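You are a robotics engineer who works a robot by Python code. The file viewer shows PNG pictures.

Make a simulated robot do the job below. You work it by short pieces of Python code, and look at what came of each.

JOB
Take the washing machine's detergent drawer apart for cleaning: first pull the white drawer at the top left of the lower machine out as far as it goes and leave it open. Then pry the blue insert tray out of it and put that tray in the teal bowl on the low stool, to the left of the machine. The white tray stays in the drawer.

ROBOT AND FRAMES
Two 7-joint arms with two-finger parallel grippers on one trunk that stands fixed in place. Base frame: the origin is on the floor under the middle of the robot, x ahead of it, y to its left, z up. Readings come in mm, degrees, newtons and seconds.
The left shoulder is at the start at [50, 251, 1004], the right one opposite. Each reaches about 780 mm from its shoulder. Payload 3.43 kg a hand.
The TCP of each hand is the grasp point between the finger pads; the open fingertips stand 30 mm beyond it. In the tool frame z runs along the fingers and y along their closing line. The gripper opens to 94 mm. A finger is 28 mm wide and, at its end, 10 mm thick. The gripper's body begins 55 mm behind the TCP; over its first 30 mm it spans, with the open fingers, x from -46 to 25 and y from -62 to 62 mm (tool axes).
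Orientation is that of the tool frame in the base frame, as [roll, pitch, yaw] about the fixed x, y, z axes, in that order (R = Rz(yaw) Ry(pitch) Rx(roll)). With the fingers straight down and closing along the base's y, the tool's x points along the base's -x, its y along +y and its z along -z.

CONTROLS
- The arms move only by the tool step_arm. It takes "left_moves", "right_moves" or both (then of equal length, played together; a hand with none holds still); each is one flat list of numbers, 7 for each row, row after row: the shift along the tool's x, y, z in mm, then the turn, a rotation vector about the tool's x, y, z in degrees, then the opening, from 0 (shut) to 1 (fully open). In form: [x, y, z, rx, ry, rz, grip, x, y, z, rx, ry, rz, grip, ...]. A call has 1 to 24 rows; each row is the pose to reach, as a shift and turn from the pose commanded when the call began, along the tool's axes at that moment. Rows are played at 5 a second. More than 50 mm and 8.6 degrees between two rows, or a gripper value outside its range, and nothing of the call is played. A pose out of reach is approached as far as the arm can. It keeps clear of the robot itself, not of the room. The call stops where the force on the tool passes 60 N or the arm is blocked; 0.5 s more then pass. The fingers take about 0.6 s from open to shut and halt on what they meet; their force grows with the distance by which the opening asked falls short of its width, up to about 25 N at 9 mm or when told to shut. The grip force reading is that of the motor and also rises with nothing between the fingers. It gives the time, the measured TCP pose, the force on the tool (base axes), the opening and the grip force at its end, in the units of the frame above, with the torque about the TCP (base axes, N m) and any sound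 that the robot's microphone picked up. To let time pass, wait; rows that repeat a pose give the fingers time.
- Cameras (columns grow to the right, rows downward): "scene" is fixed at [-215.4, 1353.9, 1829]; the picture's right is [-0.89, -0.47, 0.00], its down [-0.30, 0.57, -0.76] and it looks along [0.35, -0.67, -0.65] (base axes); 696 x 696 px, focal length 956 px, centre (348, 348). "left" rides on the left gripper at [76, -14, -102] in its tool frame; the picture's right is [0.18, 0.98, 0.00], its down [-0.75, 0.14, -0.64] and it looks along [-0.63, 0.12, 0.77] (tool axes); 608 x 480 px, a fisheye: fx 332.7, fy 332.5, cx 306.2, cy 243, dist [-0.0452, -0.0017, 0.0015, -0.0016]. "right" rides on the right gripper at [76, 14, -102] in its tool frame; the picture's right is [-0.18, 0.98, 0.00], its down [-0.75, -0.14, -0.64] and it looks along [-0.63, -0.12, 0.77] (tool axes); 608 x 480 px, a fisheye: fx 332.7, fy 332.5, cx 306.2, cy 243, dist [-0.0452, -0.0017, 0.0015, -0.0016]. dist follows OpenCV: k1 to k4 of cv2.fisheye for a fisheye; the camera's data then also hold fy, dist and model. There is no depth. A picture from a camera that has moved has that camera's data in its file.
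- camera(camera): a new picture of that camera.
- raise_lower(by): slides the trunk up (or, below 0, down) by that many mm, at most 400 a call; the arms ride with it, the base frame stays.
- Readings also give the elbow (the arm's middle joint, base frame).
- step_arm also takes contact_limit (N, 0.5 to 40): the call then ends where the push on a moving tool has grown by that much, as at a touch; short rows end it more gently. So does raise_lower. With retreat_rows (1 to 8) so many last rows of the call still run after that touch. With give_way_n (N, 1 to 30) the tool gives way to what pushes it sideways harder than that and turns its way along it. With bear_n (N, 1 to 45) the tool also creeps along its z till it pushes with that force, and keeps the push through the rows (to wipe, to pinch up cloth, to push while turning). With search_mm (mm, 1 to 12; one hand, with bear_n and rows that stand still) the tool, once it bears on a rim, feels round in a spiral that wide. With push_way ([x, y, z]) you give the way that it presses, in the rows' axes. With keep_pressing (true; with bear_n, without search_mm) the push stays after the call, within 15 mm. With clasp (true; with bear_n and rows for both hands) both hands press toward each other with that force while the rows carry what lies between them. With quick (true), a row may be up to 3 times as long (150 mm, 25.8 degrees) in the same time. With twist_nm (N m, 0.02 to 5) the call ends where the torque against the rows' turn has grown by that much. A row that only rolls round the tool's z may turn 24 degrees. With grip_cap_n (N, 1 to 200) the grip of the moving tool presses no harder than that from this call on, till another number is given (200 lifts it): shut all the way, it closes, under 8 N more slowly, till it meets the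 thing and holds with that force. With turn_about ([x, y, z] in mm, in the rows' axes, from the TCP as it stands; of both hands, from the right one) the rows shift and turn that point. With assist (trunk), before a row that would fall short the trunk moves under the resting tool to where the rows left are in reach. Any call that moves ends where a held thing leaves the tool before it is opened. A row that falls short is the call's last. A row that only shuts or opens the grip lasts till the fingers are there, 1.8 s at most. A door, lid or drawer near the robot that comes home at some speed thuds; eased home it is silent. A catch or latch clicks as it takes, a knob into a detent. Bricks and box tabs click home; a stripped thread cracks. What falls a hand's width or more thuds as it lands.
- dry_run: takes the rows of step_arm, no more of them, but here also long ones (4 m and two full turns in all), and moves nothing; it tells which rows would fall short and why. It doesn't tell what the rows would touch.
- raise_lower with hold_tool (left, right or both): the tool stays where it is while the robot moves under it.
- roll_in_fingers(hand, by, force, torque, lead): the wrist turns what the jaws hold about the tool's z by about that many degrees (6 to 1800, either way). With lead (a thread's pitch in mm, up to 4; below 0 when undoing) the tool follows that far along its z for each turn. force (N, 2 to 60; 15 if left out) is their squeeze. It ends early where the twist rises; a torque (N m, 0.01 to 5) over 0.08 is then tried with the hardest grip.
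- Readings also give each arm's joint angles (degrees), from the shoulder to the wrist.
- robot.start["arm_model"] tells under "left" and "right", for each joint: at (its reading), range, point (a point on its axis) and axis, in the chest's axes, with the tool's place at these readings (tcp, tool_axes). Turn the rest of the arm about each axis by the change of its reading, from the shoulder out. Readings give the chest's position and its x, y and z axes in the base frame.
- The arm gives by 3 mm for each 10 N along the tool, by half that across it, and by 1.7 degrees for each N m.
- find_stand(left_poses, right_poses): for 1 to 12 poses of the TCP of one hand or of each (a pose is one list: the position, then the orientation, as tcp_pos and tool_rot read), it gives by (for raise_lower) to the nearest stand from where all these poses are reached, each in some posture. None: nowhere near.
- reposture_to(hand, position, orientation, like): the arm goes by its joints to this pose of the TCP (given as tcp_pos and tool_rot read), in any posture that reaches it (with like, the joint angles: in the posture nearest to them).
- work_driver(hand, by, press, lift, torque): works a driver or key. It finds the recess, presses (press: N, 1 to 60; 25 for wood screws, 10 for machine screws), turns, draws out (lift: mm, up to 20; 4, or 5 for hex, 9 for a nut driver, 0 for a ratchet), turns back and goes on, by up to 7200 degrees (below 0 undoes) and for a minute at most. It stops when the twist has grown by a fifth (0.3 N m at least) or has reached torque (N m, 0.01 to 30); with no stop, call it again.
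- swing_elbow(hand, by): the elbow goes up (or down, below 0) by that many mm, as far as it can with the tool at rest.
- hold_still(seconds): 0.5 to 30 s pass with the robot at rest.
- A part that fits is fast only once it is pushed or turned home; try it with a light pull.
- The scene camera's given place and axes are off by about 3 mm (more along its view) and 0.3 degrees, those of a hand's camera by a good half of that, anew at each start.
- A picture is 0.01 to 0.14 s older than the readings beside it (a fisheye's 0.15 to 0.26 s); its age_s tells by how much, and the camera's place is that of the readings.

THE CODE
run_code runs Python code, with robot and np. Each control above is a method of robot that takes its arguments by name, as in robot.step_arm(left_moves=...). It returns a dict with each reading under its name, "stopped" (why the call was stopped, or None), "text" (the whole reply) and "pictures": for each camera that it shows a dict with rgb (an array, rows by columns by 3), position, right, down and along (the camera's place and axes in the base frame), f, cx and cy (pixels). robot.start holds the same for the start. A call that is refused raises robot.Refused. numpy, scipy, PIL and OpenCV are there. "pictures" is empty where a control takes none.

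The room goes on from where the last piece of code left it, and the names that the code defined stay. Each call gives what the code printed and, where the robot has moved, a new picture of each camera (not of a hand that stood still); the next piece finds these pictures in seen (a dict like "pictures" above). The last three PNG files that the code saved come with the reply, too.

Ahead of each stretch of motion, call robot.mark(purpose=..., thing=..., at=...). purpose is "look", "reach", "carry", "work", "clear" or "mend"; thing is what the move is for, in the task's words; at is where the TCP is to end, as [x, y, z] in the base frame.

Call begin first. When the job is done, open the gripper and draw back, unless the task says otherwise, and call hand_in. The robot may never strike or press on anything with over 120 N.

Request:
begin()

```text
The code runs in /workdir/runs/start0.
time_s: 0.0
left_tcp_pos: [329.2, 398.0, 960.3]
left_tool_rot: [180.0, 0.0, -180.0]
left_force: [0.0, 1.1, -0.4]
left_moment: [0.03, 0.0, -0.02]
left_finger_gap: 94.2
left_grip_force: 0.1
left_joint angles: [0.9, 115.8, 12.6, 115.3, 118.9, -90.3, 28.2]
left_elbow: [67.0, 517.6, 1138.0]
right_tcp_pos: [297.5, -314.7, 938.8]
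right_tool_rot: [180.0, 0.0, 179.9]
right_force: [0.0, -0.8, 0.5]
right_moment: [-0.04, -0.01, 0.0]
right_finger_gap: 94.0
right_grip_force: 0.1
right_joint angles: [-20.9, 109.5, 42.3, 129.9, -63.2, 93.0, -128.8]
right_elbow: [104.4, -526.0, 1103.8]
trunk travel left (down, up): [-220.0, 212.0]
chest position: [0.2, 0.1, 1004.6]
chest axes: [[1.0, 0.0, 0.0], [0.0, 1.0, 0.0], [0.0, 0.0, 1.0]]
at 0 s; pictures: scene, right, left
```

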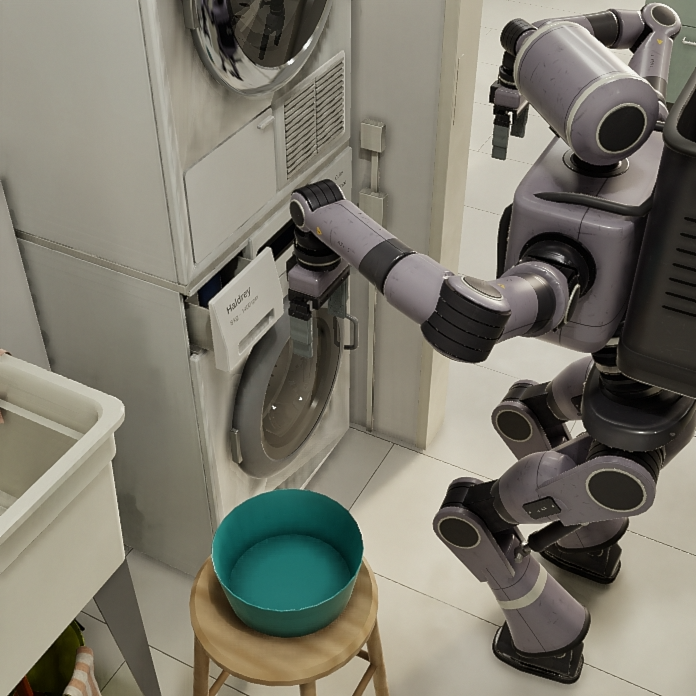

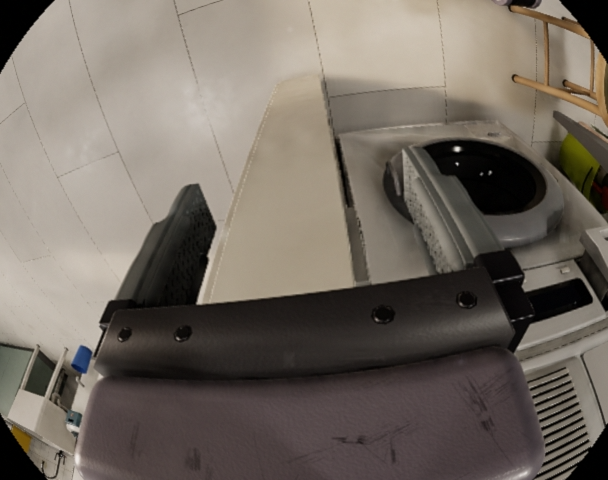

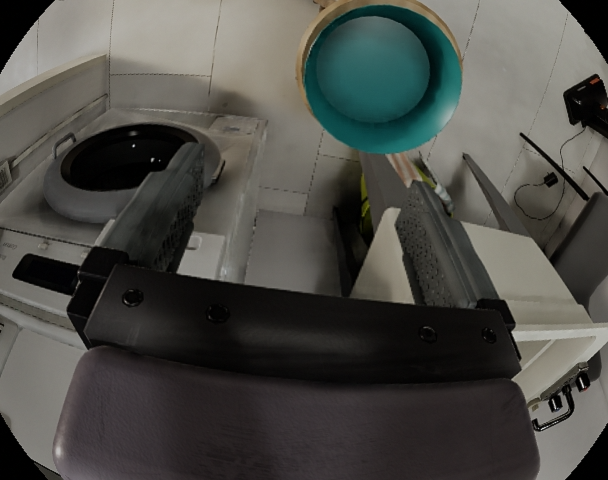

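```python
import numpy as np, cv2
from PIL import Image
from scipy.spatial.transform import Rotation as Rot
S=robot.start
print(S.keys())
for k,p in S['pictures'].items():
    print(k,{a:(b if a!='rgb' else b.shape) for a,b in p.items()})
print(S['arm_model'])
def crop(p,box,s,name):
    im=Image.fromarray(np.array(p['rgb']).astype(np.uint8)).crop(box)
    im=im.resize((int(im.width*s),int(im.height*s)),Image.BICUBIC); im.save(name)
crop(S['pictures']['scene'],(160,210,340,390),5,'a.png')
crop(S['pictures']['left'],(0,80,304,340),3,'b.png')
crop(S['pictures']['right'],(400,150,608,400),4,'c.png')
```

```text
dict_keys(['stopped', 'text', 'time_s', 'left_tcp_pos', 'left_tool_rot', 'left_force', 'left_moment', 'left_finger_gap', 'left_grip_force', 'left_joint angles', 'left_elbow', 'right_tcp_pos', 'right_tool_rot', 'right_force', 'right_moment', 'right_finger_gap', 'right_grip_force', 'right_joint angles', 'right_elbow', 'trunk travel left (down, up)', 'chest position', 'chest axes', 'pictures', 'arm_model'])
scene {'position': array([-215.4, 1353.9, 1829. ]), 'right': array([-0.8851, -0.4655,  0.    ]), 'down': array([-0.3011,  0.5726, -0.7626]), 'along': array([ 0.3549, -0.6749, -0.6469]), 'f': 956.1, 'cx': 348.0, 'cy': 348.0, 'age_s': 0.054, 'rgb': (696, 696, 3)}
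right {'position': array([ 221.7, -300.5, 1039.9]), 'right': array([ 1.850e-01,  9.827e-01, -6.000e-04]), 'down': array([ 0.7533, -0.1414,  0.6423]), 'along': array([ 0.6311, -0.1193, -0.7665]), 'f': 332.7, 'cx': 306.2, 'cy': 243.0, 'fy': 332.5, 'dist': array([-0.0452, -0.0017,  0.0015, -0.0016]), 'model': 'fisheye', 'age_s': 0.207, 'rgb': (480, 608, 3)}
left {'position': array([ 254.1,  381.9, 1060.5]), 'right': array([-1.854e-01,  9.827e-01, -1.000e-04]), 'down': array([0.7526, 0.1421, 0.643 ]), 'along': array([ 0.6318,  0.1191, -0.7659]), 'f': 332.7, 'cx': 306.2, 'cy': 243.0, 'fy': 332.5, 'dist': array([-0.0452, -0.0017,  0.0015, -0.0016]), 'model': 'fisheye', 'age_s': 0.191, 'rgb': (480, 608, 3)}
{'left': {'at': [0.92, 115.81, 12.57, 115.33, 118.93, -90.26, 28.16], 'range': [[-66.0, 170.0], [-23.0, 147.0], [-147.0, 147.0], [2.0, 144.0], [-164.0, 164.0], [-115.0, 115.0], [-172.0, 172.0]], 'point': [[50.0, 186.7, 0.0], [50.0, 251.1, 0.0], [49.4, 331.5, 38.9], [67.4, 517.2, 133.8], [156.9, 489.2, 143.9], [329.6, 397.0, 144.9], [329.7, 397.0, 89.9]], 'axis': [[0.0, -1.0, 0.0], [0.9999, 0.0, 0.0161], [0.007, -0.9002, -0.4353], [0.2318, 0.4249, -0.875], [-0.8822, 0.4709, -0.005], [-0.4709, -0.8822, -0.0003], [-0.0007, 0.0, 1.0]], 'slides': [False, False, False, False, False, False, False], 'tcp': [329.8, 397.0, -45.1], 'tool_axes': [[-1.0, -0.0011, -0.0007], [-0.0011, 1.0, 0.0], [0.0007, 0.0, -1.0]]}, 'right': {'at': [-20.88, 109.54, 42.32, 129.89, -63.18, 92.98, -128.81], 'range': [[-66.0, 170.0], [-23.0, 147.0], [-147.0, 147.0], [2.0, 144.0], [-164.0, 164.0], [-115.0, 115.0], [-172.0, 172.0]], 'point': [[50.0, -186.7, 0.0], [50.0, -251.1, 0.0], [60.6, -335.3, 27.9], [103.8, -527.1, 99.6], [175.2, -467.1, 113.4], [298.0, -314.9, 123.6], [298.0, -314.9, 68.6]], 'axis': [[0.0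, -1.0, 0.0], [-0.9343, 0.0, 0.3565], [0.1192, -0.9424, 0.3124], [-0.3807, 0.2472, 0.891], [0.6271, 0.7772, 0.0523], [-0.7782, 0.628, -0.0004], [0.0005, 0.0, -1.0]], 'slides': [False, False, False, False, False, False, False], 'tcp': [298.1, -314.9, -66.4], 'tool_axes': [[-1.0, 0.0016, -0.0005], [0.0016, 1.0, 0.0], [0.0005, 0.0, -1.0]]}}
at 0 s; pictures: a.png, b.png, c.png
```

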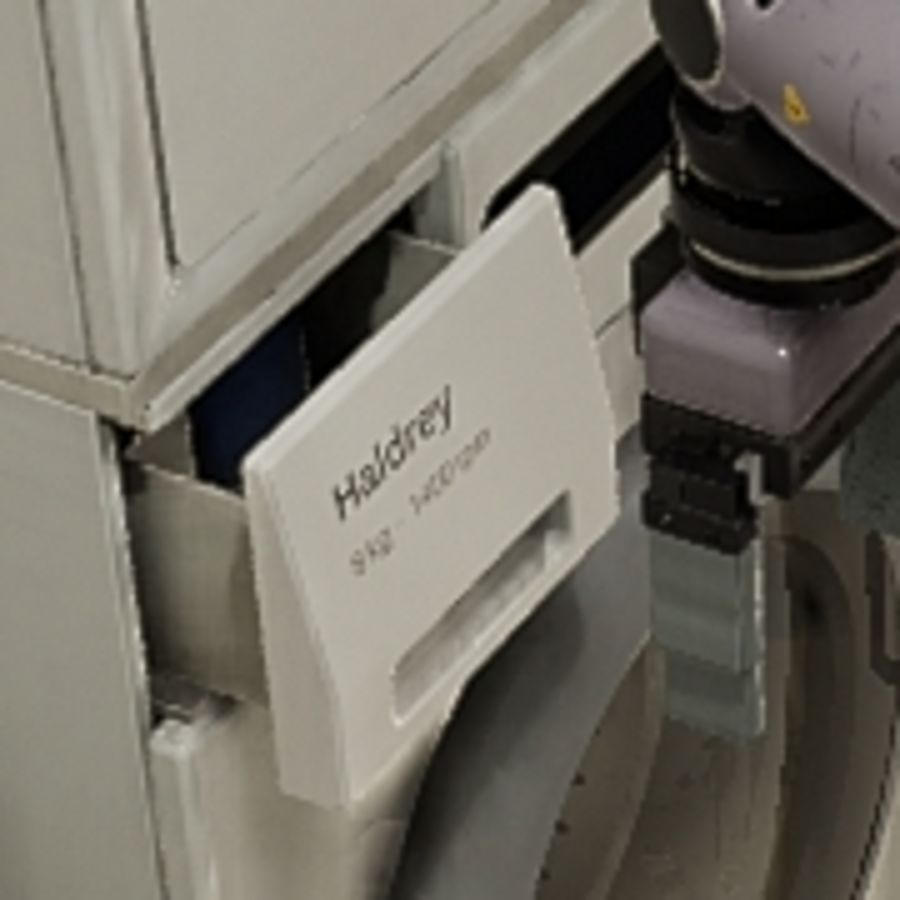

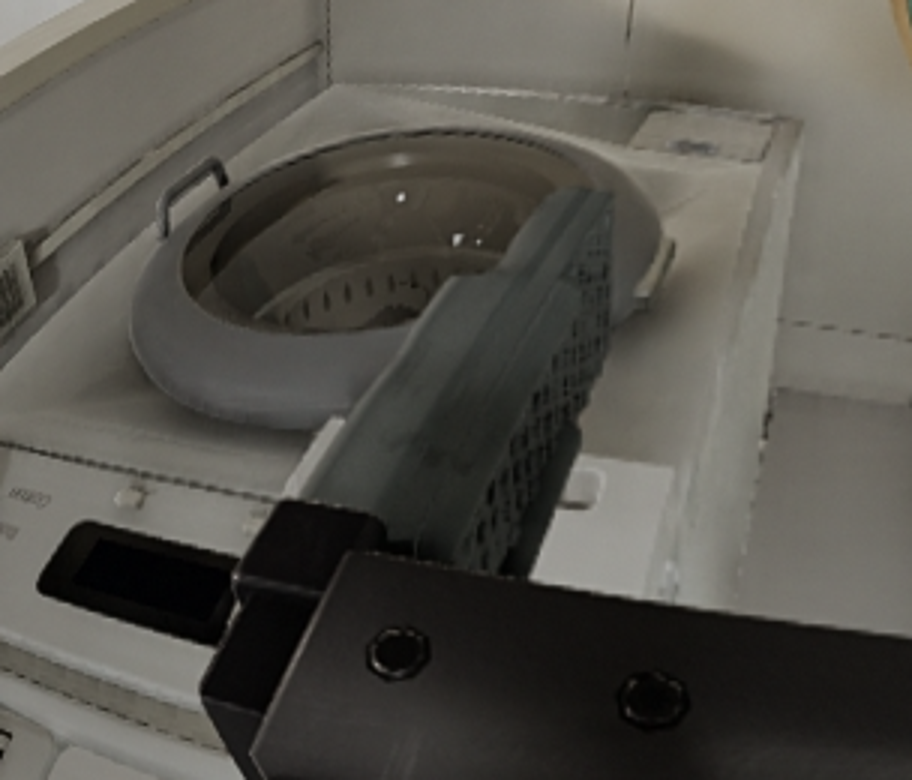

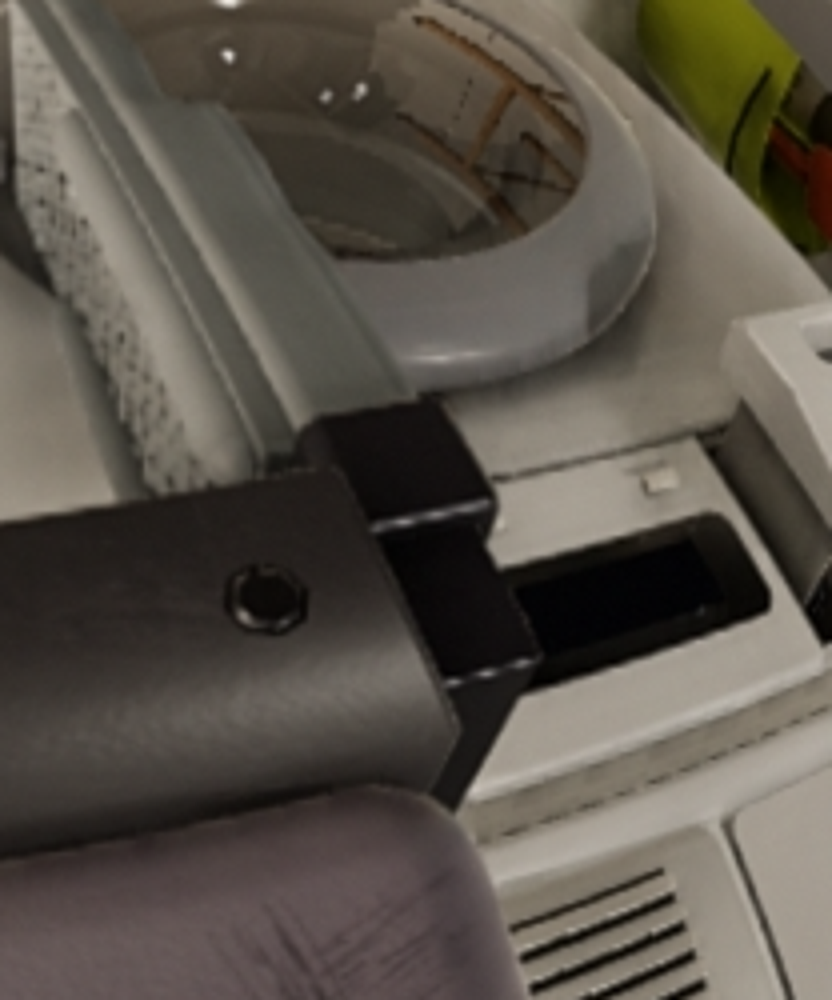

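```python
np.set_printoptions(precision=1,suppress=True)
def ray(p,uv):
    u,v=uv
    if p.get('model')=='fisheye':
        x=(u-p['cx'])/p['f']; y=(v-p['cy'])/p['fy']; rd=np.hypot(x,y); th=rd; k=p['dist']
        for i in range(30):
            th=rd/(1+k[0]*th**2+k[1]*th**4+k[2]*th**6+k[3]*th**8)
        d=np.array([x/rd*np.sin(th),y/rd*np.sin(th),np.cos(th)]) if rd>1e-9 else np.array([0,0,1.])
    else:
        d=np.array([(u-p['cx'])/p['f'],(v-p['cy'])/p['f'],1.])
    w=d[0]*np.array(p['right'])+d[1]*np.array(p['down'])+d[2]*np.array(p['along'])
    return np.array(p['position'],float),w/np.linalg.norm(w)
def proj(p,X):
    d=np.array(X,float)-p['position']; x,y,z=d@p['right'],d@p['down'],d@p['along']
    if p.get('model')=='fisheye':
        r=np.hypot(x,y); th=np.arctan2(r,z); k=p['dist']
        rd=th*(1+k[0]*th**2+k[1]*th**4+k[2]*th**6+k[3]*th**8)
        return np.array([p['cx']+p['f']*rd*x/r,p['cy']+p['fy']*rd*y/r])
    return np.array([p['cx']+p['f']*x/z,p['cy']+p['f']*y/z])
def tri(*obs):
    A=np.zeros((3,3));b=np.zeros(3)
    rs=[ray(p,uv) for p,uv in obs]
    for o,d in rs:
        M=np.eye(3)-np.outer(d,d);A+=M;b+=M@o
    X=np.linalg.solve(A,b)
    return X,[round(float(np.linalg.norm(np.cross(X-o,d))),1) for o,d in rs]
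def onplane(p,uv,ax,val):
    o,d=ray(p,uv); return o+d*(val-o[ax])/d[ax]
P0=S['pictures'];sc,L0,R0=P0['scene'],P0['left'],P0['right']
print('BL',tri((sc,(228.5,370.5)),(L0,(224.5,235))))
print('BR',tri((sc,(283,313.5)),(L0,(110.5,219)),(R0,(583.3,230))))
print('floor R',onplane(sc,(351,426),2,0),onplane(L0,(110,108),2,0),onplane(R0,(338,133),2,0))
print('floor L',onplane(L0,(267,120),2,0),onplane(R0,(500,121),2,0))
crop(sc,(180,470,400,690),4,'a.png')
crop(L0,(280,0,480,180),4,'b.png')
crop(sc,(140,0,480,480),2,'c.png')
```

```text
BL (array([570.5, 318.9, 687.4]), [1.1, 1.1])
BR (array([561.9, 137.4, 699.1]), [3.9, 4.1, 1.7])
floor R [ 629.5 -270.1    0. ] [ 626.5 -280.7    0. ] [ 630.2 -270.9    0. ]
floor L [628.4 319.8   0. ] [637.4 339.9   0. ]
at 0 s; pictures: a.png, b.png, c.png
```

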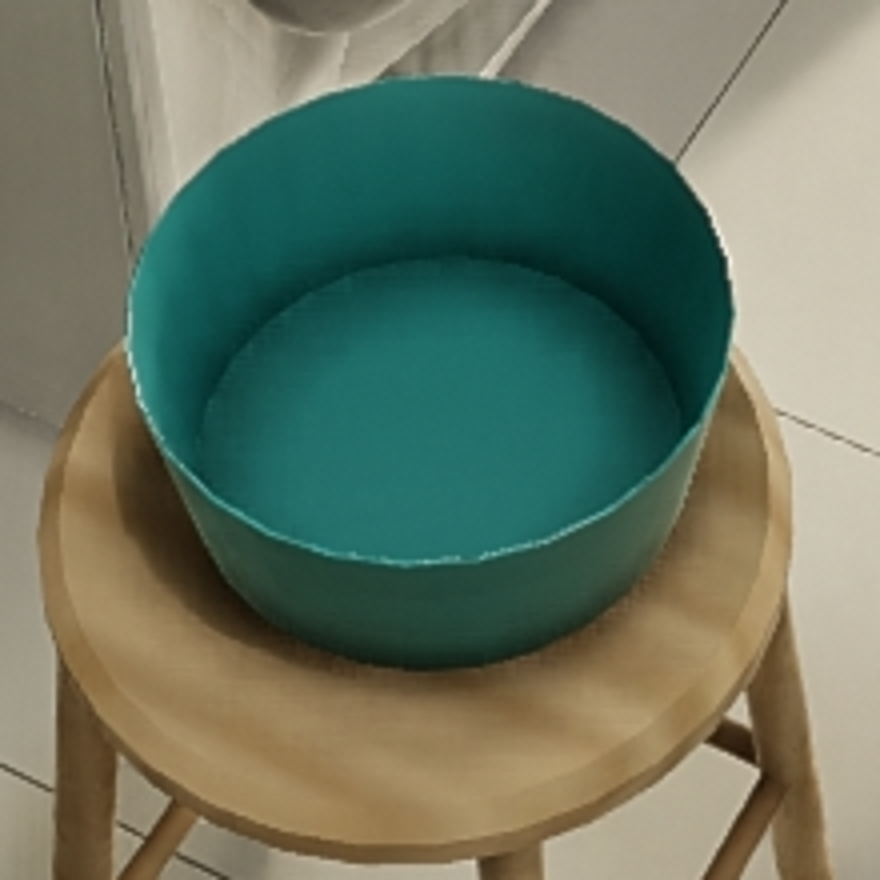

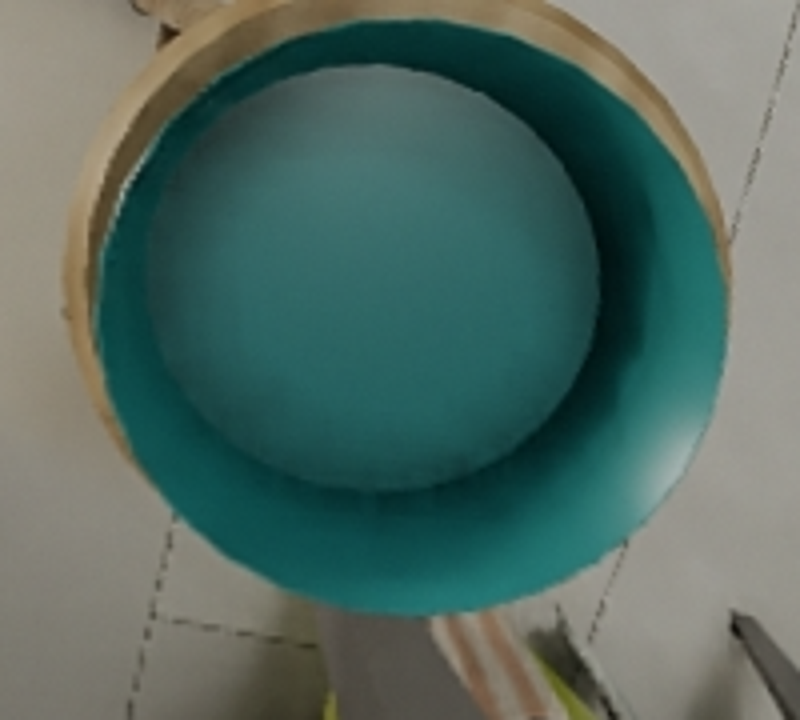

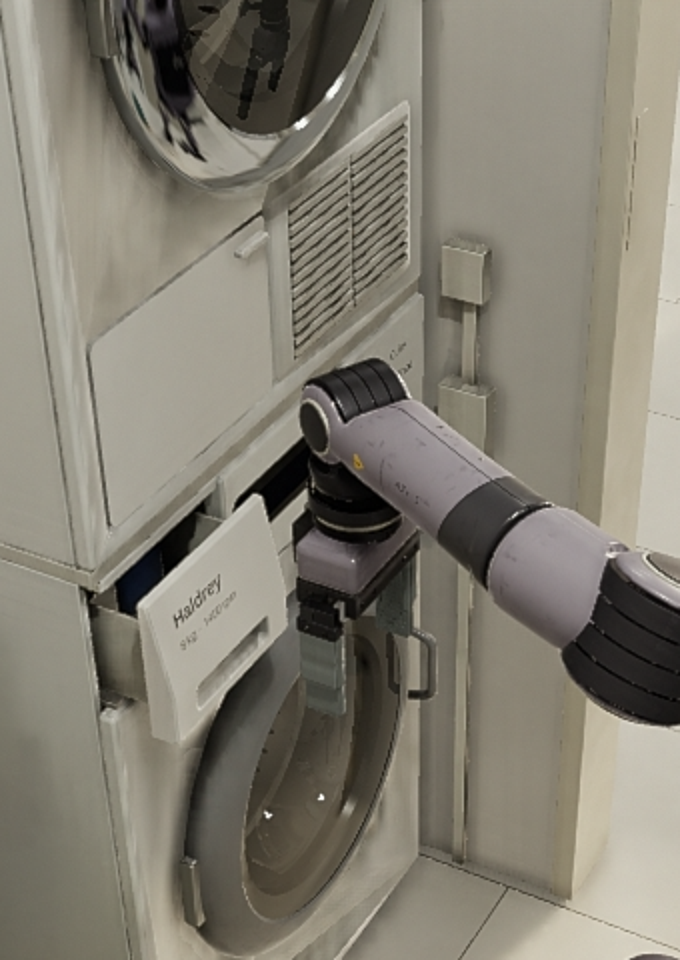

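```python
def c5(u,v): return (160+u/5-0.5,210+v/5-0.5)
for n,uv in dict(TLf=(258,474),TLb=(243,462),BLf=(345,805),BLb=(283,790),kink=(335,715),wall_top0=(130,460),wall_top1=(243,497),wall_b1=(268,700),wall_b0=(152,680),mach_TL=(135,428),mach_low=(170,745)).items():
    print(n,onplane(sc,c5(*uv),1,319),onplane(sc,c5(*uv),1,310))
for z in (830,840,850):
  for n,uv in dict(TLf=(258,474),TRf=(552,190),TRb=(535,183),panelTL=(447,143)).items():
    print(n,onplane(sc,c5(*uv),2,z))
for n,uv in dict(h0=(395,670),h1=(395,722),h2=(570,490),h3=(572,545)).items():
    print(n,onplane(sc,c5(*uv),0,568))
from scipy.optimize import least_squares
def fitc(obs,x0):
    def f(q):
        return [np.linalg.norm(onplane(p,uv,2,q[2])[:2]-q[:2])-q[3] for p,uv in obs]
    r=least_squares(f,x0);return r.x,np.abs(r.fun).max()
a=lambda u,v:(sc,(180+u/4-.5,470+v/4-.5)); b=lambda u,v:(L0,(280+u/4-.5,v/4-.5))
print('rim',fitc([a(128,330),a(430,75),a(734,310),a(410,565),a(200,485),a(660,480),b(100,320),b(410,19),b(728,310),b(410,615)],[300,600,550,120]))
print('bottom',fitc([a(200,430),a(440,258),a(680,410),a(280,310),b(150,270),b(370,65),b(599,280),b(380,491)],[300,600,450,100]))
crop(sc,(175,235,295,380),7,'a.png')
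```

```text
TLf [592.7 319.  830.6] [599.7 310.  821.9]
TLb [598.5 319.  833.7] [605.6 310.  825. ]
BLf [571.1 319.  688.4] [577.9 310.  678.5]
BLb [598.1 319.  684.5] [605.2 310.  674.5]
kink [571.2 319.  730.9] [578.  310.  721.3]
wall_top0 [647.5 319.  817. ] [655.  310.  808.2]
wall_top1 [600.3 319.  817.9] [607.4 310.  809.1]
wall_b1 [600.  319.  726.4] [607.1 310.  716.8]
wall_b0 [651.4 319.  715.6] [658.9 310.  705.9]
mach_TL [643.3 319.  832.4] [650.8 310.  823.7]
mach_low [647.2 319.  686.2] [654.7 310.  676.2]
TLf [593.2 318.4 830. ]
TRf [593.4 125.2 830. ]
TRb [601.4 124.2 830. ]
panelTL [644.3 116.9 830. ]
TLf [585.1 328.7 840. ]
TRf [585.3 137.5 840. ]
TRb [593.2 136.5 840. ]
panelTL [635.7 129.3 840. ]
TLf [577.  339.1 850. ]
TRf [577.2 149.8 850. ]
TRb [585.  148.8 850. ]
panelTL [627.1 141.7 850. ]
h0 [568.  285.3 727.9]
h1 [568.  288.4 705.6]
h2 [568.  164.5 726.3]
h3 [568.  165.6 700.6]
rim (array([331.1, 522.6, 561.2, 125.4]), np.float64(3.939362899530593))
bottom (array([331.7, 522.5, 460.6, 105.6]), np.float64(4.170775719141659))
at 0 s; pictures: a.png
```

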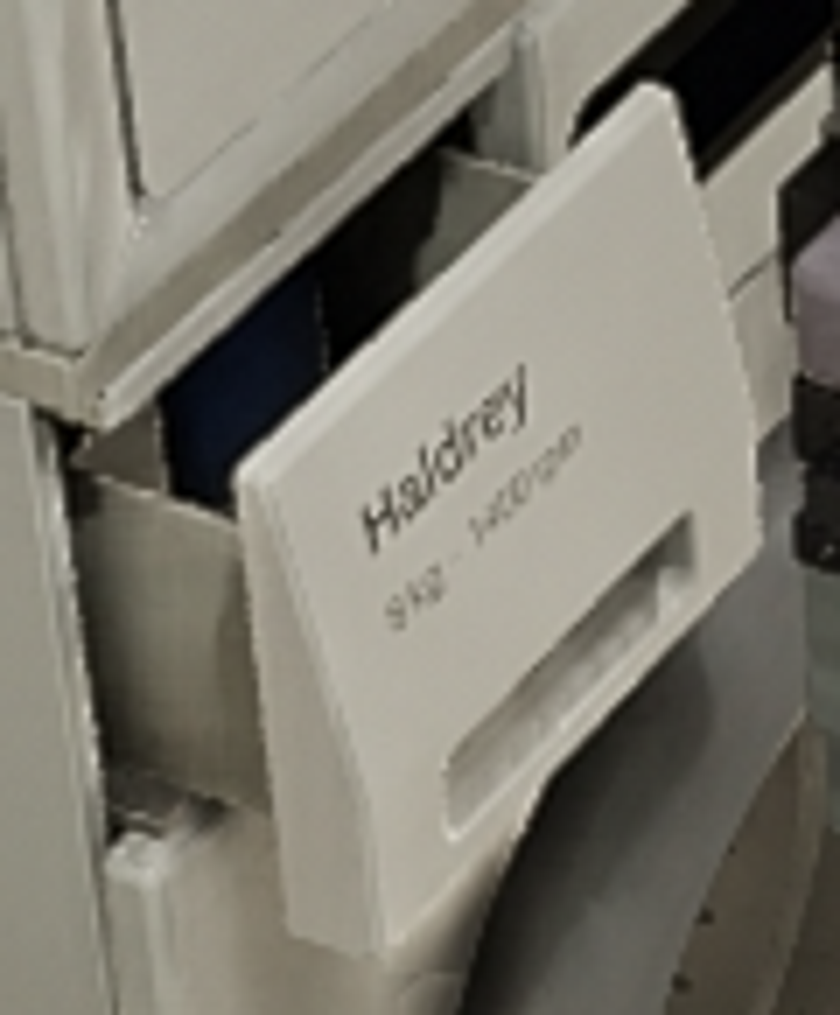

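```python
from scipy.spatial.transform import Slerp
from scipy.interpolate import CubicSpline, PchipInterpolator
last=S
def pose(r=None):
    r=r or last
    return np.array(r['left_tcp_pos'],float),Rot.from_euler('xyz',r['left_tool_rot'],degrees=True)
cmd=[*pose(),1.0]
def rows_from(poses):
    p0,R0_,_=cmd; out=[]
    for p,R,g in poses:
        out+=list(R0_.inv().apply(np.array(p)-p0))+list((R0_.inv()*R).as_rotvec(degrees=True))+[float(np.clip(g,0,1))]
    return [float(x) for x in out]
def path(wps,n,ease=True,ts=None):
    W=[tuple(cmd)]+list(wps)
    P=np.array([w[0] for w in W],float)
    if ts is None:
        d=[max(np.linalg.norm(P[i+1]-P[i])/50,np.degrees((W[i][1].inv()*W[i+1][1]).magnitude())/8.6,1e-3) for i in range(len(W)-1)]
        ts=np.r_[0,np.cumsum(d)]
    ts=np.array(ts,float);ts=ts/ts[-1]
    f=PchipInterpolator(ts,P); sl=Slerp(ts,Rot.concatenate([w[1] for w in W]))
    u=np.arange(1,n+1)/n
    if ease: u=0.5*u+0.5*(3*u**2-2*u**3)
    u=np.clip(u,0,1)
    return [(f(t),sl(t),np.interp(t,ts,[w[2] for w in W])) for t in u]
def show(r):
    print('\n'.join(l for l in r['text'].split('\n') if not l.startswith('right_') and not l.startswith('chest axes')))
def go(poses,**kw):
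    global last,cmd
    r=robot.step_arm(left_moves=rows_from(poses),**kw); last=r
    if r['stopped'] or 'give_way_n' in kw or 'bear_n' in kw: cmd=[*pose(r),poses[-1][2]]
    else: cmd=[np.array(poses[-1][0],float),poses[-1][1],poses[-1][2]]
    show(r); return r
def dry(poses):
    print(robot.dry_run(left_moves=rows_from(poses))['text'])
def Rxz(x,z):
    z=np.array(z,float);z/=np.linalg.norm(z);x=np.array(x,float);x-=z*(x@z);x/=np.linalg.norm(x)
    return Rot.from_matrix(np.c_[x,np.cross(z,x),z])
sd=lambda a:np.sin(np.radians(a)); cd=lambda a:np.cos(np.radians(a))
RA=Rxz([0,1,0],[sd(22),0,-cd(22)])
G=np.array([586,235,837.]); zA=RA.apply([0,0,1])
pre=G-65*zA
pp=path([(pre,RA,0.45)],15); dry(pp); print(pre)
c7=lambda u,v:(175+u/7-.5,235+v/7-.5)
for x in (640,650,660):
    print(onplane(sc,c7(162,400),0,x),onplane(sc,c7(320,260),0,x),onplane(sc,c7(168,500),0,x))
for uv in [(265,97),(200,55),(185,20),(262,123),(186,175),(194,263)]: print(uv,onplane(sc,uv,0,640),onplane(sc,uv,0,600))
eA=list(RA.as_euler('xyz',degrees=True))
print(robot.find_stand(left_poses=[list(G)+eA,[430,235,837]+eA,[331,522,540,180,0,180]])['text'])
```

```text
every row is in reach
[561.7 235.  897.3]
[640.  291.9 823. ] [640.  221.2 820.9] [640.  294.6 793.3]
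[650.  279.5 811.2] [650.  208.  809.1] [650.  282.2 781.1]
[660.  267.1 799.5] [660.  194.8 797.3] [660.  269.8 769. ]
(265, 97) [ 640.    39.6 1080.9] [ 600.   101.  1115.9]
(200, 55) [ 640.   214.2 1224. ] [ 600.   267.5 1252.3]
(185, 20) [ 640.   241.7 1287.9] [ 600.   293.7 1313.2]
(262, 123) [ 640.    54.3 1037.8] [ 600.   115.1 1074.8]
(186, 175) [ 640.   284.  1050.7] [ 600.   334.  1087.1]
(194, 263) [640.  291.9 884.1] [600.  341.6 928.3]
by: 0.0
at 4 s; pictures: scene
```

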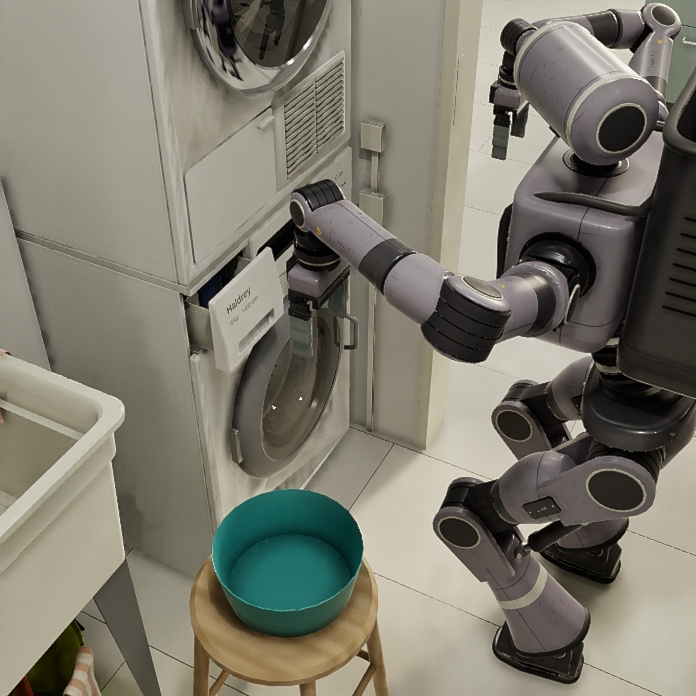

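```python
robot.mark(purpose="reach",thing="white detergent drawer",at=[float(x) for x in G])
r=go(pp)
print(r['pictures'].keys())
```

```text
time_s: 7.1
left_tcp_pos: [563.3, 233.3, 895.9]
left_tool_rot: [158.1, -0.1, 90.3]
left_force: [-0.2, -0.4, -0.9]
left_moment: [-0.01, -0.01, 0.01]
left_finger_gap: 42.9
left_grip_force: 0.1
left_joint angles: [-54.5, 147.1, 49.1, 88.5, 104.2, -57.7, -42.4]
left_elbow: [269.3, 399.6, 1141.2]
left joints allow a turn about the tool's z of: [130.0, -210.0]
trunk travel left (down, up): [-220.0, 212.0]
chest position: [0.3, 0.1, 1005.0]
dict_keys([])
at 7 s; pictures: scene, left
```

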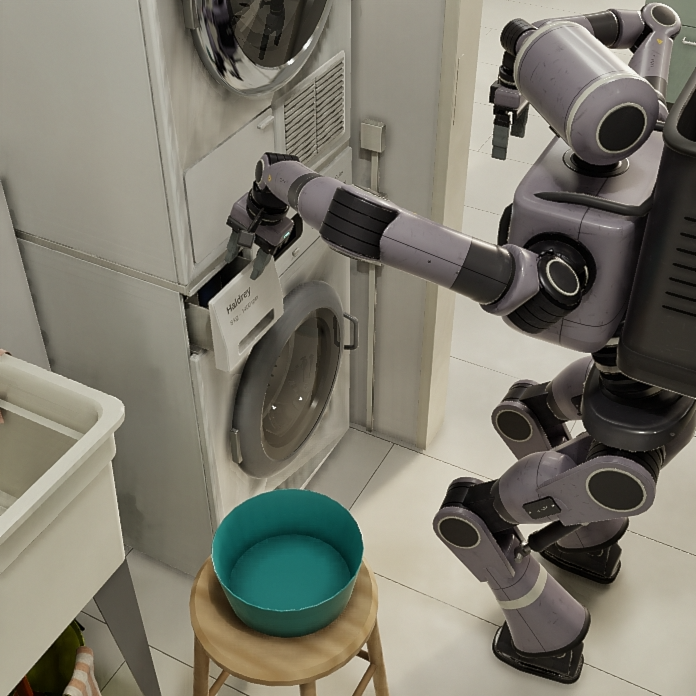

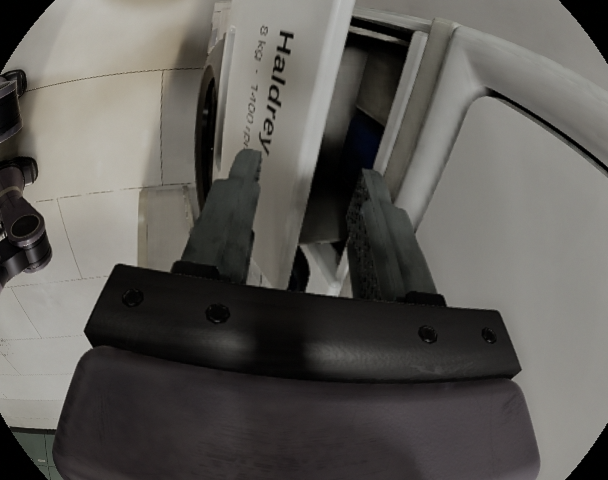

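```python
L1=seen['left'];sc1=seen['scene']
def overlay(p,segs,box,s,name,gamma=1.0):
    im=np.array(Image.fromarray(np.array(p['rgb']).astype(np.uint8)).crop(box).resize((int((box[2]-box[0])*s),int((box[3]-box[1])*s)),Image.BICUBIC))
    im=(255*(im/255.)**gamma).astype(np.uint8).copy()
    for A,B in segs:
        pts=np.array([(proj(p,np.array(A)*(1-t)+np.array(B)*t)+.5-box[:2])*s for t in np.linspace(0,1,20)])
        cv2.polylines(im,[pts.astype(np.int32)],False,(255,0,0),1)
    Image.fromarray(im).save(name)
overlay(L1,[((599,319,831),(599,125,831)),((593,319,831),(593,125,831))],(190,0,510,310),3,'a.png',0.7)
print('H',tri((sc,c7(372,525)),(L1,(286,38))))
print('flap corner',tri((sc,(194.5,263)),(L1,(482,95))))
print('machTL',tri((sc,c7(105,418)),(L1,(420,32))))
print(onplane(L1,(353,10),2,831),onplane(L1,(322,130),2,831),onplane(L1,(298,245),2,831))
crop(sc1,(160,160,340,390),4,'b.png')
```

```text
H (array([574.4, 295.3, 808.9]), [2.1, 2.1])
flap corner (array([634.3, 298.2, 891. ]), [1.1, 1.1])
machTL (array([638.1, 317.2, 835. ]), [0.1, 0.1])
[595.9 317.8 831. ] [594.6 247.4 831. ] [596.4 163.1 831. ]
at 7 s; pictures: a.png, b.png
```

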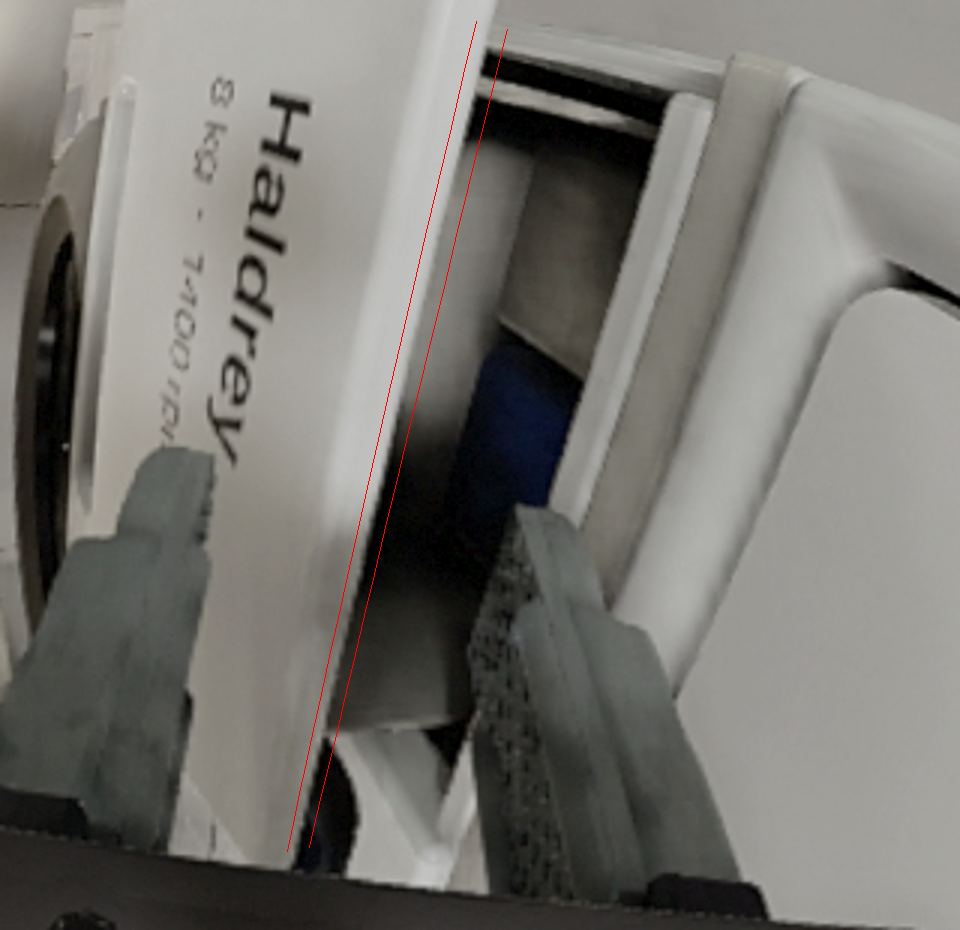

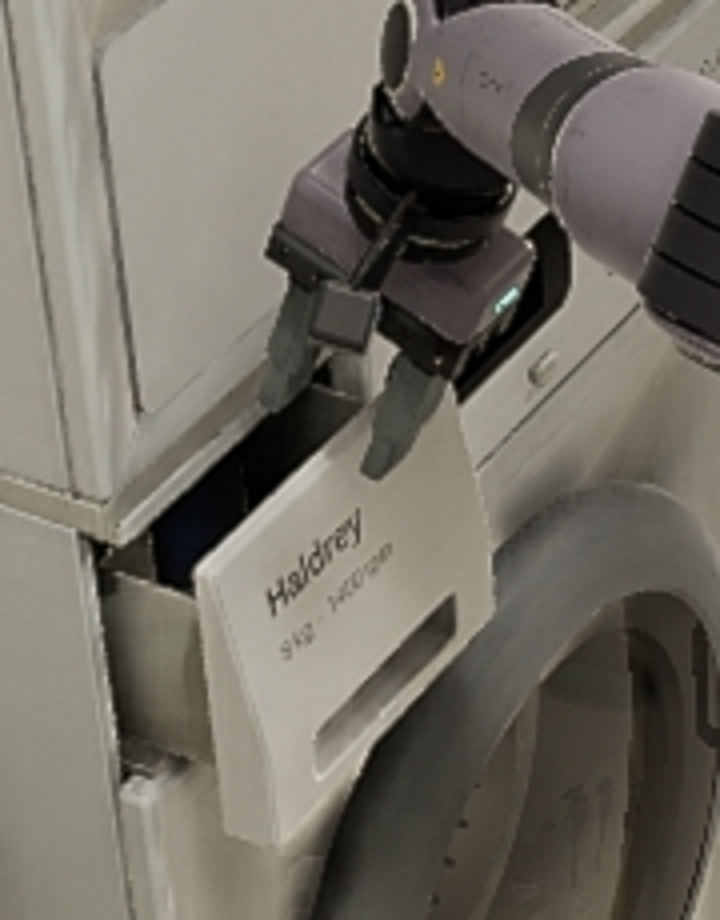

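```python
G=np.array([581,235,840.])
robot.mark(purpose="reach",thing="white detergent drawer",at=[float(x) for x in G])
r=go(path([(G,RA,0.45)],5))
if not r['stopped'] and np.linalg.norm(r['left_force'])<5:
    r=go([(G,RA,0.0)],grip_cap_n=15)
```

```text
time_s: 8.6
left_tcp_pos: [579.9, 233.2, 841.1]
left_tool_rot: [158.0, 0.0, 90.1]
left_force: [-0.6, 0.4, 1.4]
left_moment: [0.0, 0.05, -0.02]
left_finger_gap: 43.0
left_grip_force: 0.4
left_joint angles: [-65.6, 146.7, 54.2, 84.4, 96.3, -56.1, -41.4]
left_elbow: [290.2, 399.0, 1099.2]
left joints allow a turn about the tool's z of: [130.0, -210.0]
trunk travel left (down, up): [-220.0, 212.0]
chest position: [0.2, 0.1, 1004.5]
time_s: 9.6
left_tcp_pos: [579.8, 233.7, 839.5]
left_tool_rot: [159.0, -0.1, 90.1]
left_force: [-2.3, 0.7, -0.9]
left_mean force: [-1.38, 0.32, 0.28]
left_moment: [0.1, 0.51, -0.03]
left_finger_gap: 36.6
left_grip_force: 12.5
left_joint angles: [-65.9, 147.0, 54.4, 83.7, 97.2, -56.8, -42.3]
left_elbow: [290.3, 400.6, 1100.7]
left joints allow a turn about the tool's z of: [130.0, -210.0]
trunk travel left (down, up): [-220.0, 212.0]
chest position: [0.2, 0.1, 1004.5]
at 10 s; pictures: scene, left
```

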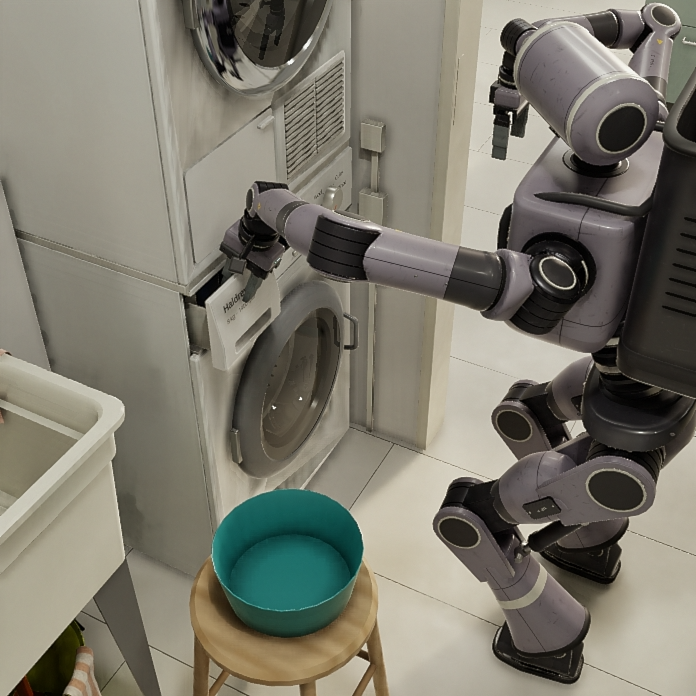

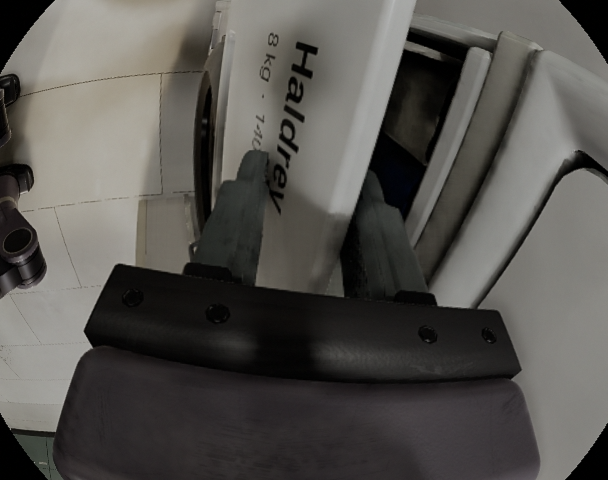

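```python
L2=seen['left'];sc2=seen['scene']
print('H',tri((L2,(307,50)),(sc2,(225.5,308.5))))
pp=[(G+np.array([-10.0*i,-0.7,0]),RA,0.0) for i in range(1,25)]
t=robot.dry_run(left_moves=rows_from(pp))['text'];print(t)
if 'every row' in t:
    robot.mark(purpose="work",thing="white detergent drawer",at=[400.,234.,840.])
    r=go(pp,contact_limit=15)
```

```text
H (array([579.4, 296.4, 810.4]), [0.8, 0.8])
every row is in reach
time_s: 23.3
left_tcp_pos: [344.3, 233.5, 839.3]
left_tool_rot: [158.5, 0.0, 90.0]
left_force: [3.0, 4.8, 3.0]
left_moment: [0.05, 0.5, -0.03]
left_finger_gap: 37.1
left_grip_force: 13.2
left_joint angles: [-45.6, 124.4, 45.1, 142.6, 77.2, -64.5, -5.2]
left_elbow: [189.0, 489.0, 1121.3]
left joints allow a turn about the tool's z of: [170.0, -180.0]
trunk travel left (down, up): [-220.0, 212.0]
chest position: [0.3, 0.3, 1005.1]
at 23 s; pictures: scene, left
```

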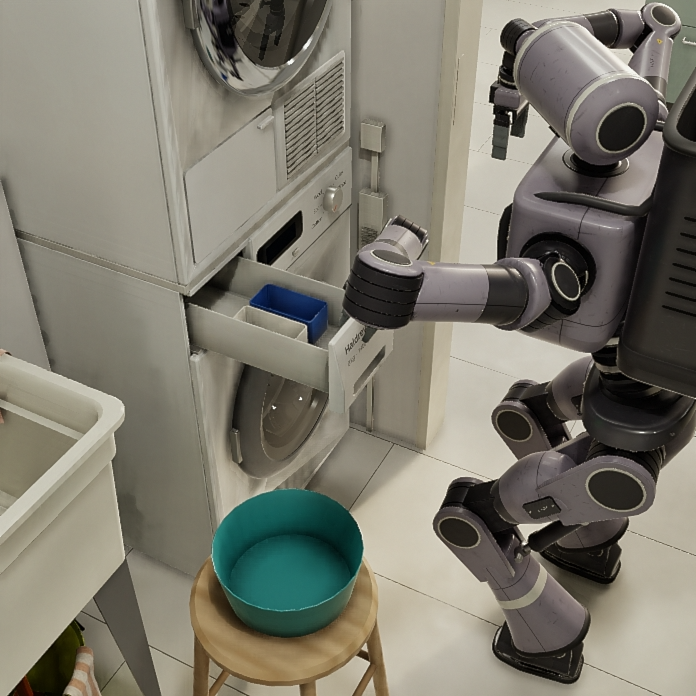

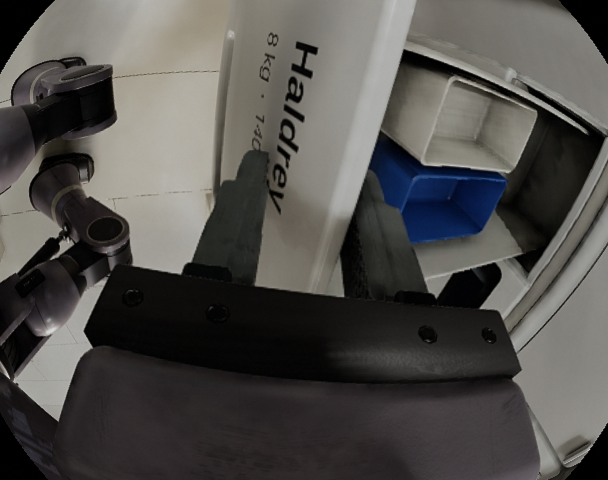

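```python
L3=seen['left'];sc3=seen['scene']
print(cmd[0])
pp=[(cmd[0]+np.array([-8.0*i,0,0]),RA,0.0) for i in range(1,11)]
dry(pp)
crop(sc3,(180,240,400,420),5,'a.png')
overlay(L3,[],(360,30,608,300),4,'b.png',0.7)
```

```text
[341.  234.3 840. ]
left hand would fall short: row 1, 2, 3, 4, 5, 6, 7, 8, 9, 10 (row 1: joint 4 at its end (1 is at the shoulder); short by 6.0 mm and 0.0 degrees; the last pose is in reach with the trunk moved by -200.0 mm; with assist the robot looks for a place from which the rows are in reach)
at 27 s; pictures: scene, a.png, b.png
```

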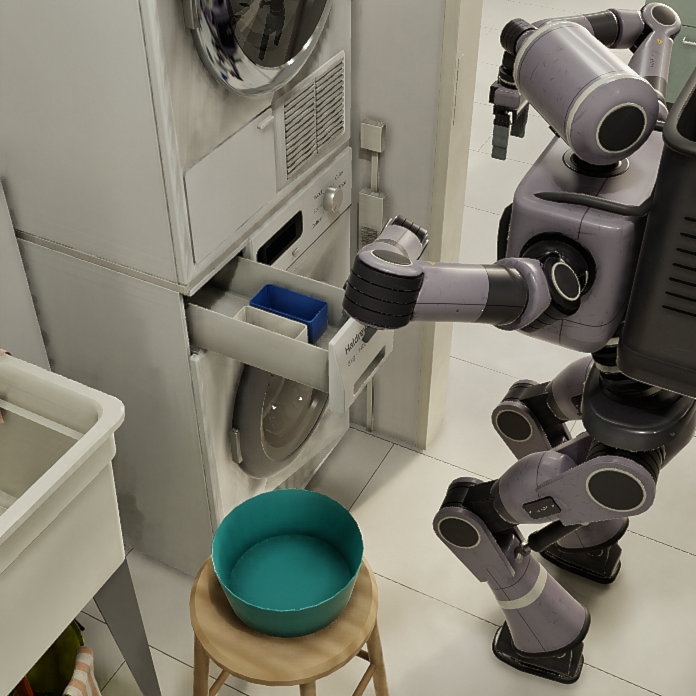

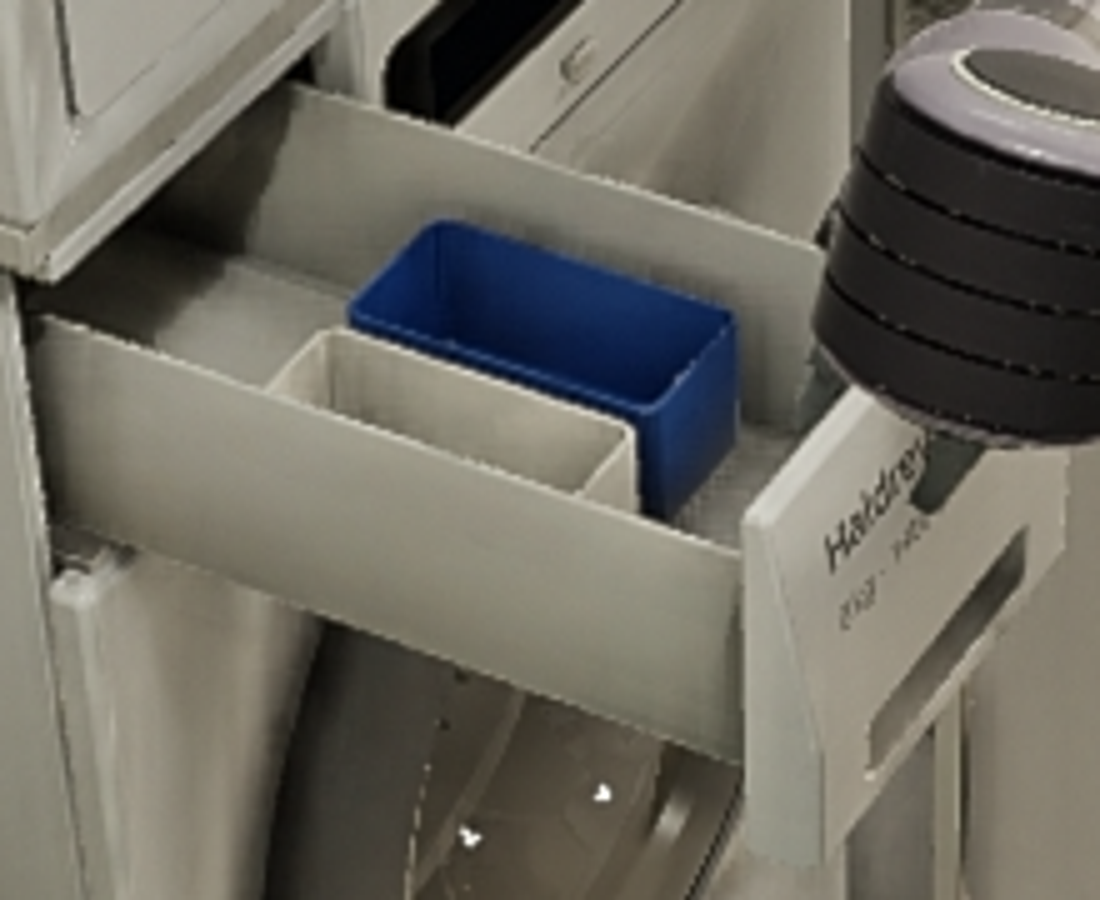

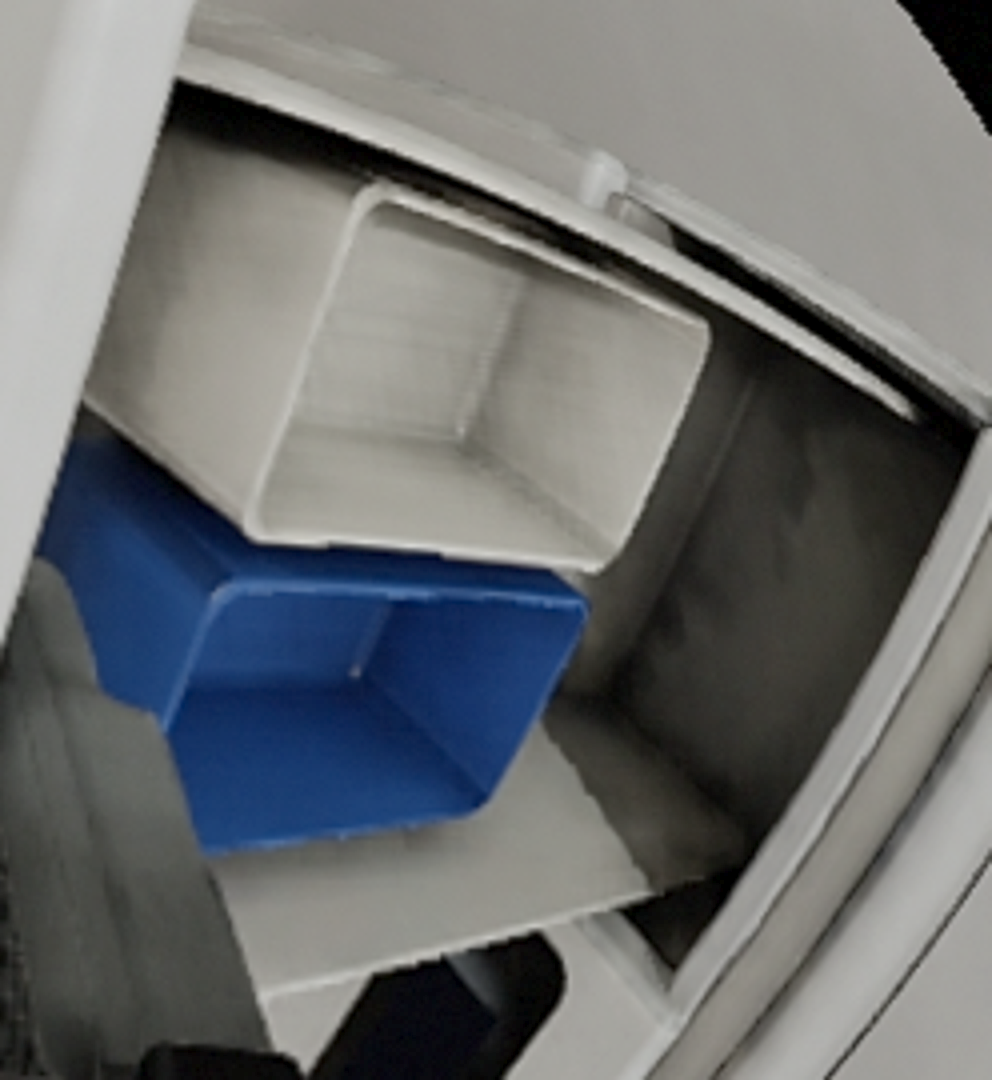

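```python
a=lambda u,v:(sc3,(180+u/5-.5,240+v/5-.5)); b=lambda u,v:(L3,(360+u/4-.5,30+v/4-.5))
for n,A,B in [('blue rear-left',(348,315),(590,600)),('blue rear-right',(438,218),(482,812)),('blue front-left',(652,416),(218,583)),('white rear-right',(325,328),(608,572)),('white front-right',(636,428),(245,540))]:
    print(n,tri(a(*A),b(*B)))
for z in (722,730): print('rear wall',onplane(*b(620,690),2,z),onplane(*b(755,370),2,z))
print('tray floor',onplane(*b(355,675),0,545),onplane(*b(462,435),0,545))
C0=np.array([365.5,234.0,836.])
def pullpose(i):
    th=max(22-1.6*i,0); R=Rxz([0,1,0],[sd(th),0,-cd(th)])
    hg=14+4.5*th/22
    return (C0+np.array([-5.0*i-1,0,0])-R.apply([0,hg,10.9]),R,0.0)
pp=[pullpose(i) for i in range(1,15)]
print(pp[0][0],pp[-1][0]);dry(pp)
```

```text
blue rear-left (array([581.5, 222.3, 775.9]), [2.6, 2.6])
blue rear-right (array([583.2, 156. , 775.8]), [2.9, 2.9])
blue front-left (array([458.9, 217.3, 770.2]), [1.8, 1.8])
white rear-right (array([586.6, 230. , 773.9]), [3.0, 3.0])
white front-right (array([459.6, 227.6, 771.9]), [1.8, 1.8])
rear wall [745.7 150.2 722. ] [734.5 286.4 722. ]
rear wall [728.3 156.3 730. ] [717.5 287.3 730. ]
tray floor [545.  176.9 747.1] [545.  245.4 748. ]
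[338.7 234.  839.9] [280.5 234.  846.9]
every row is in reach
at 31 s; pictures: scene
```

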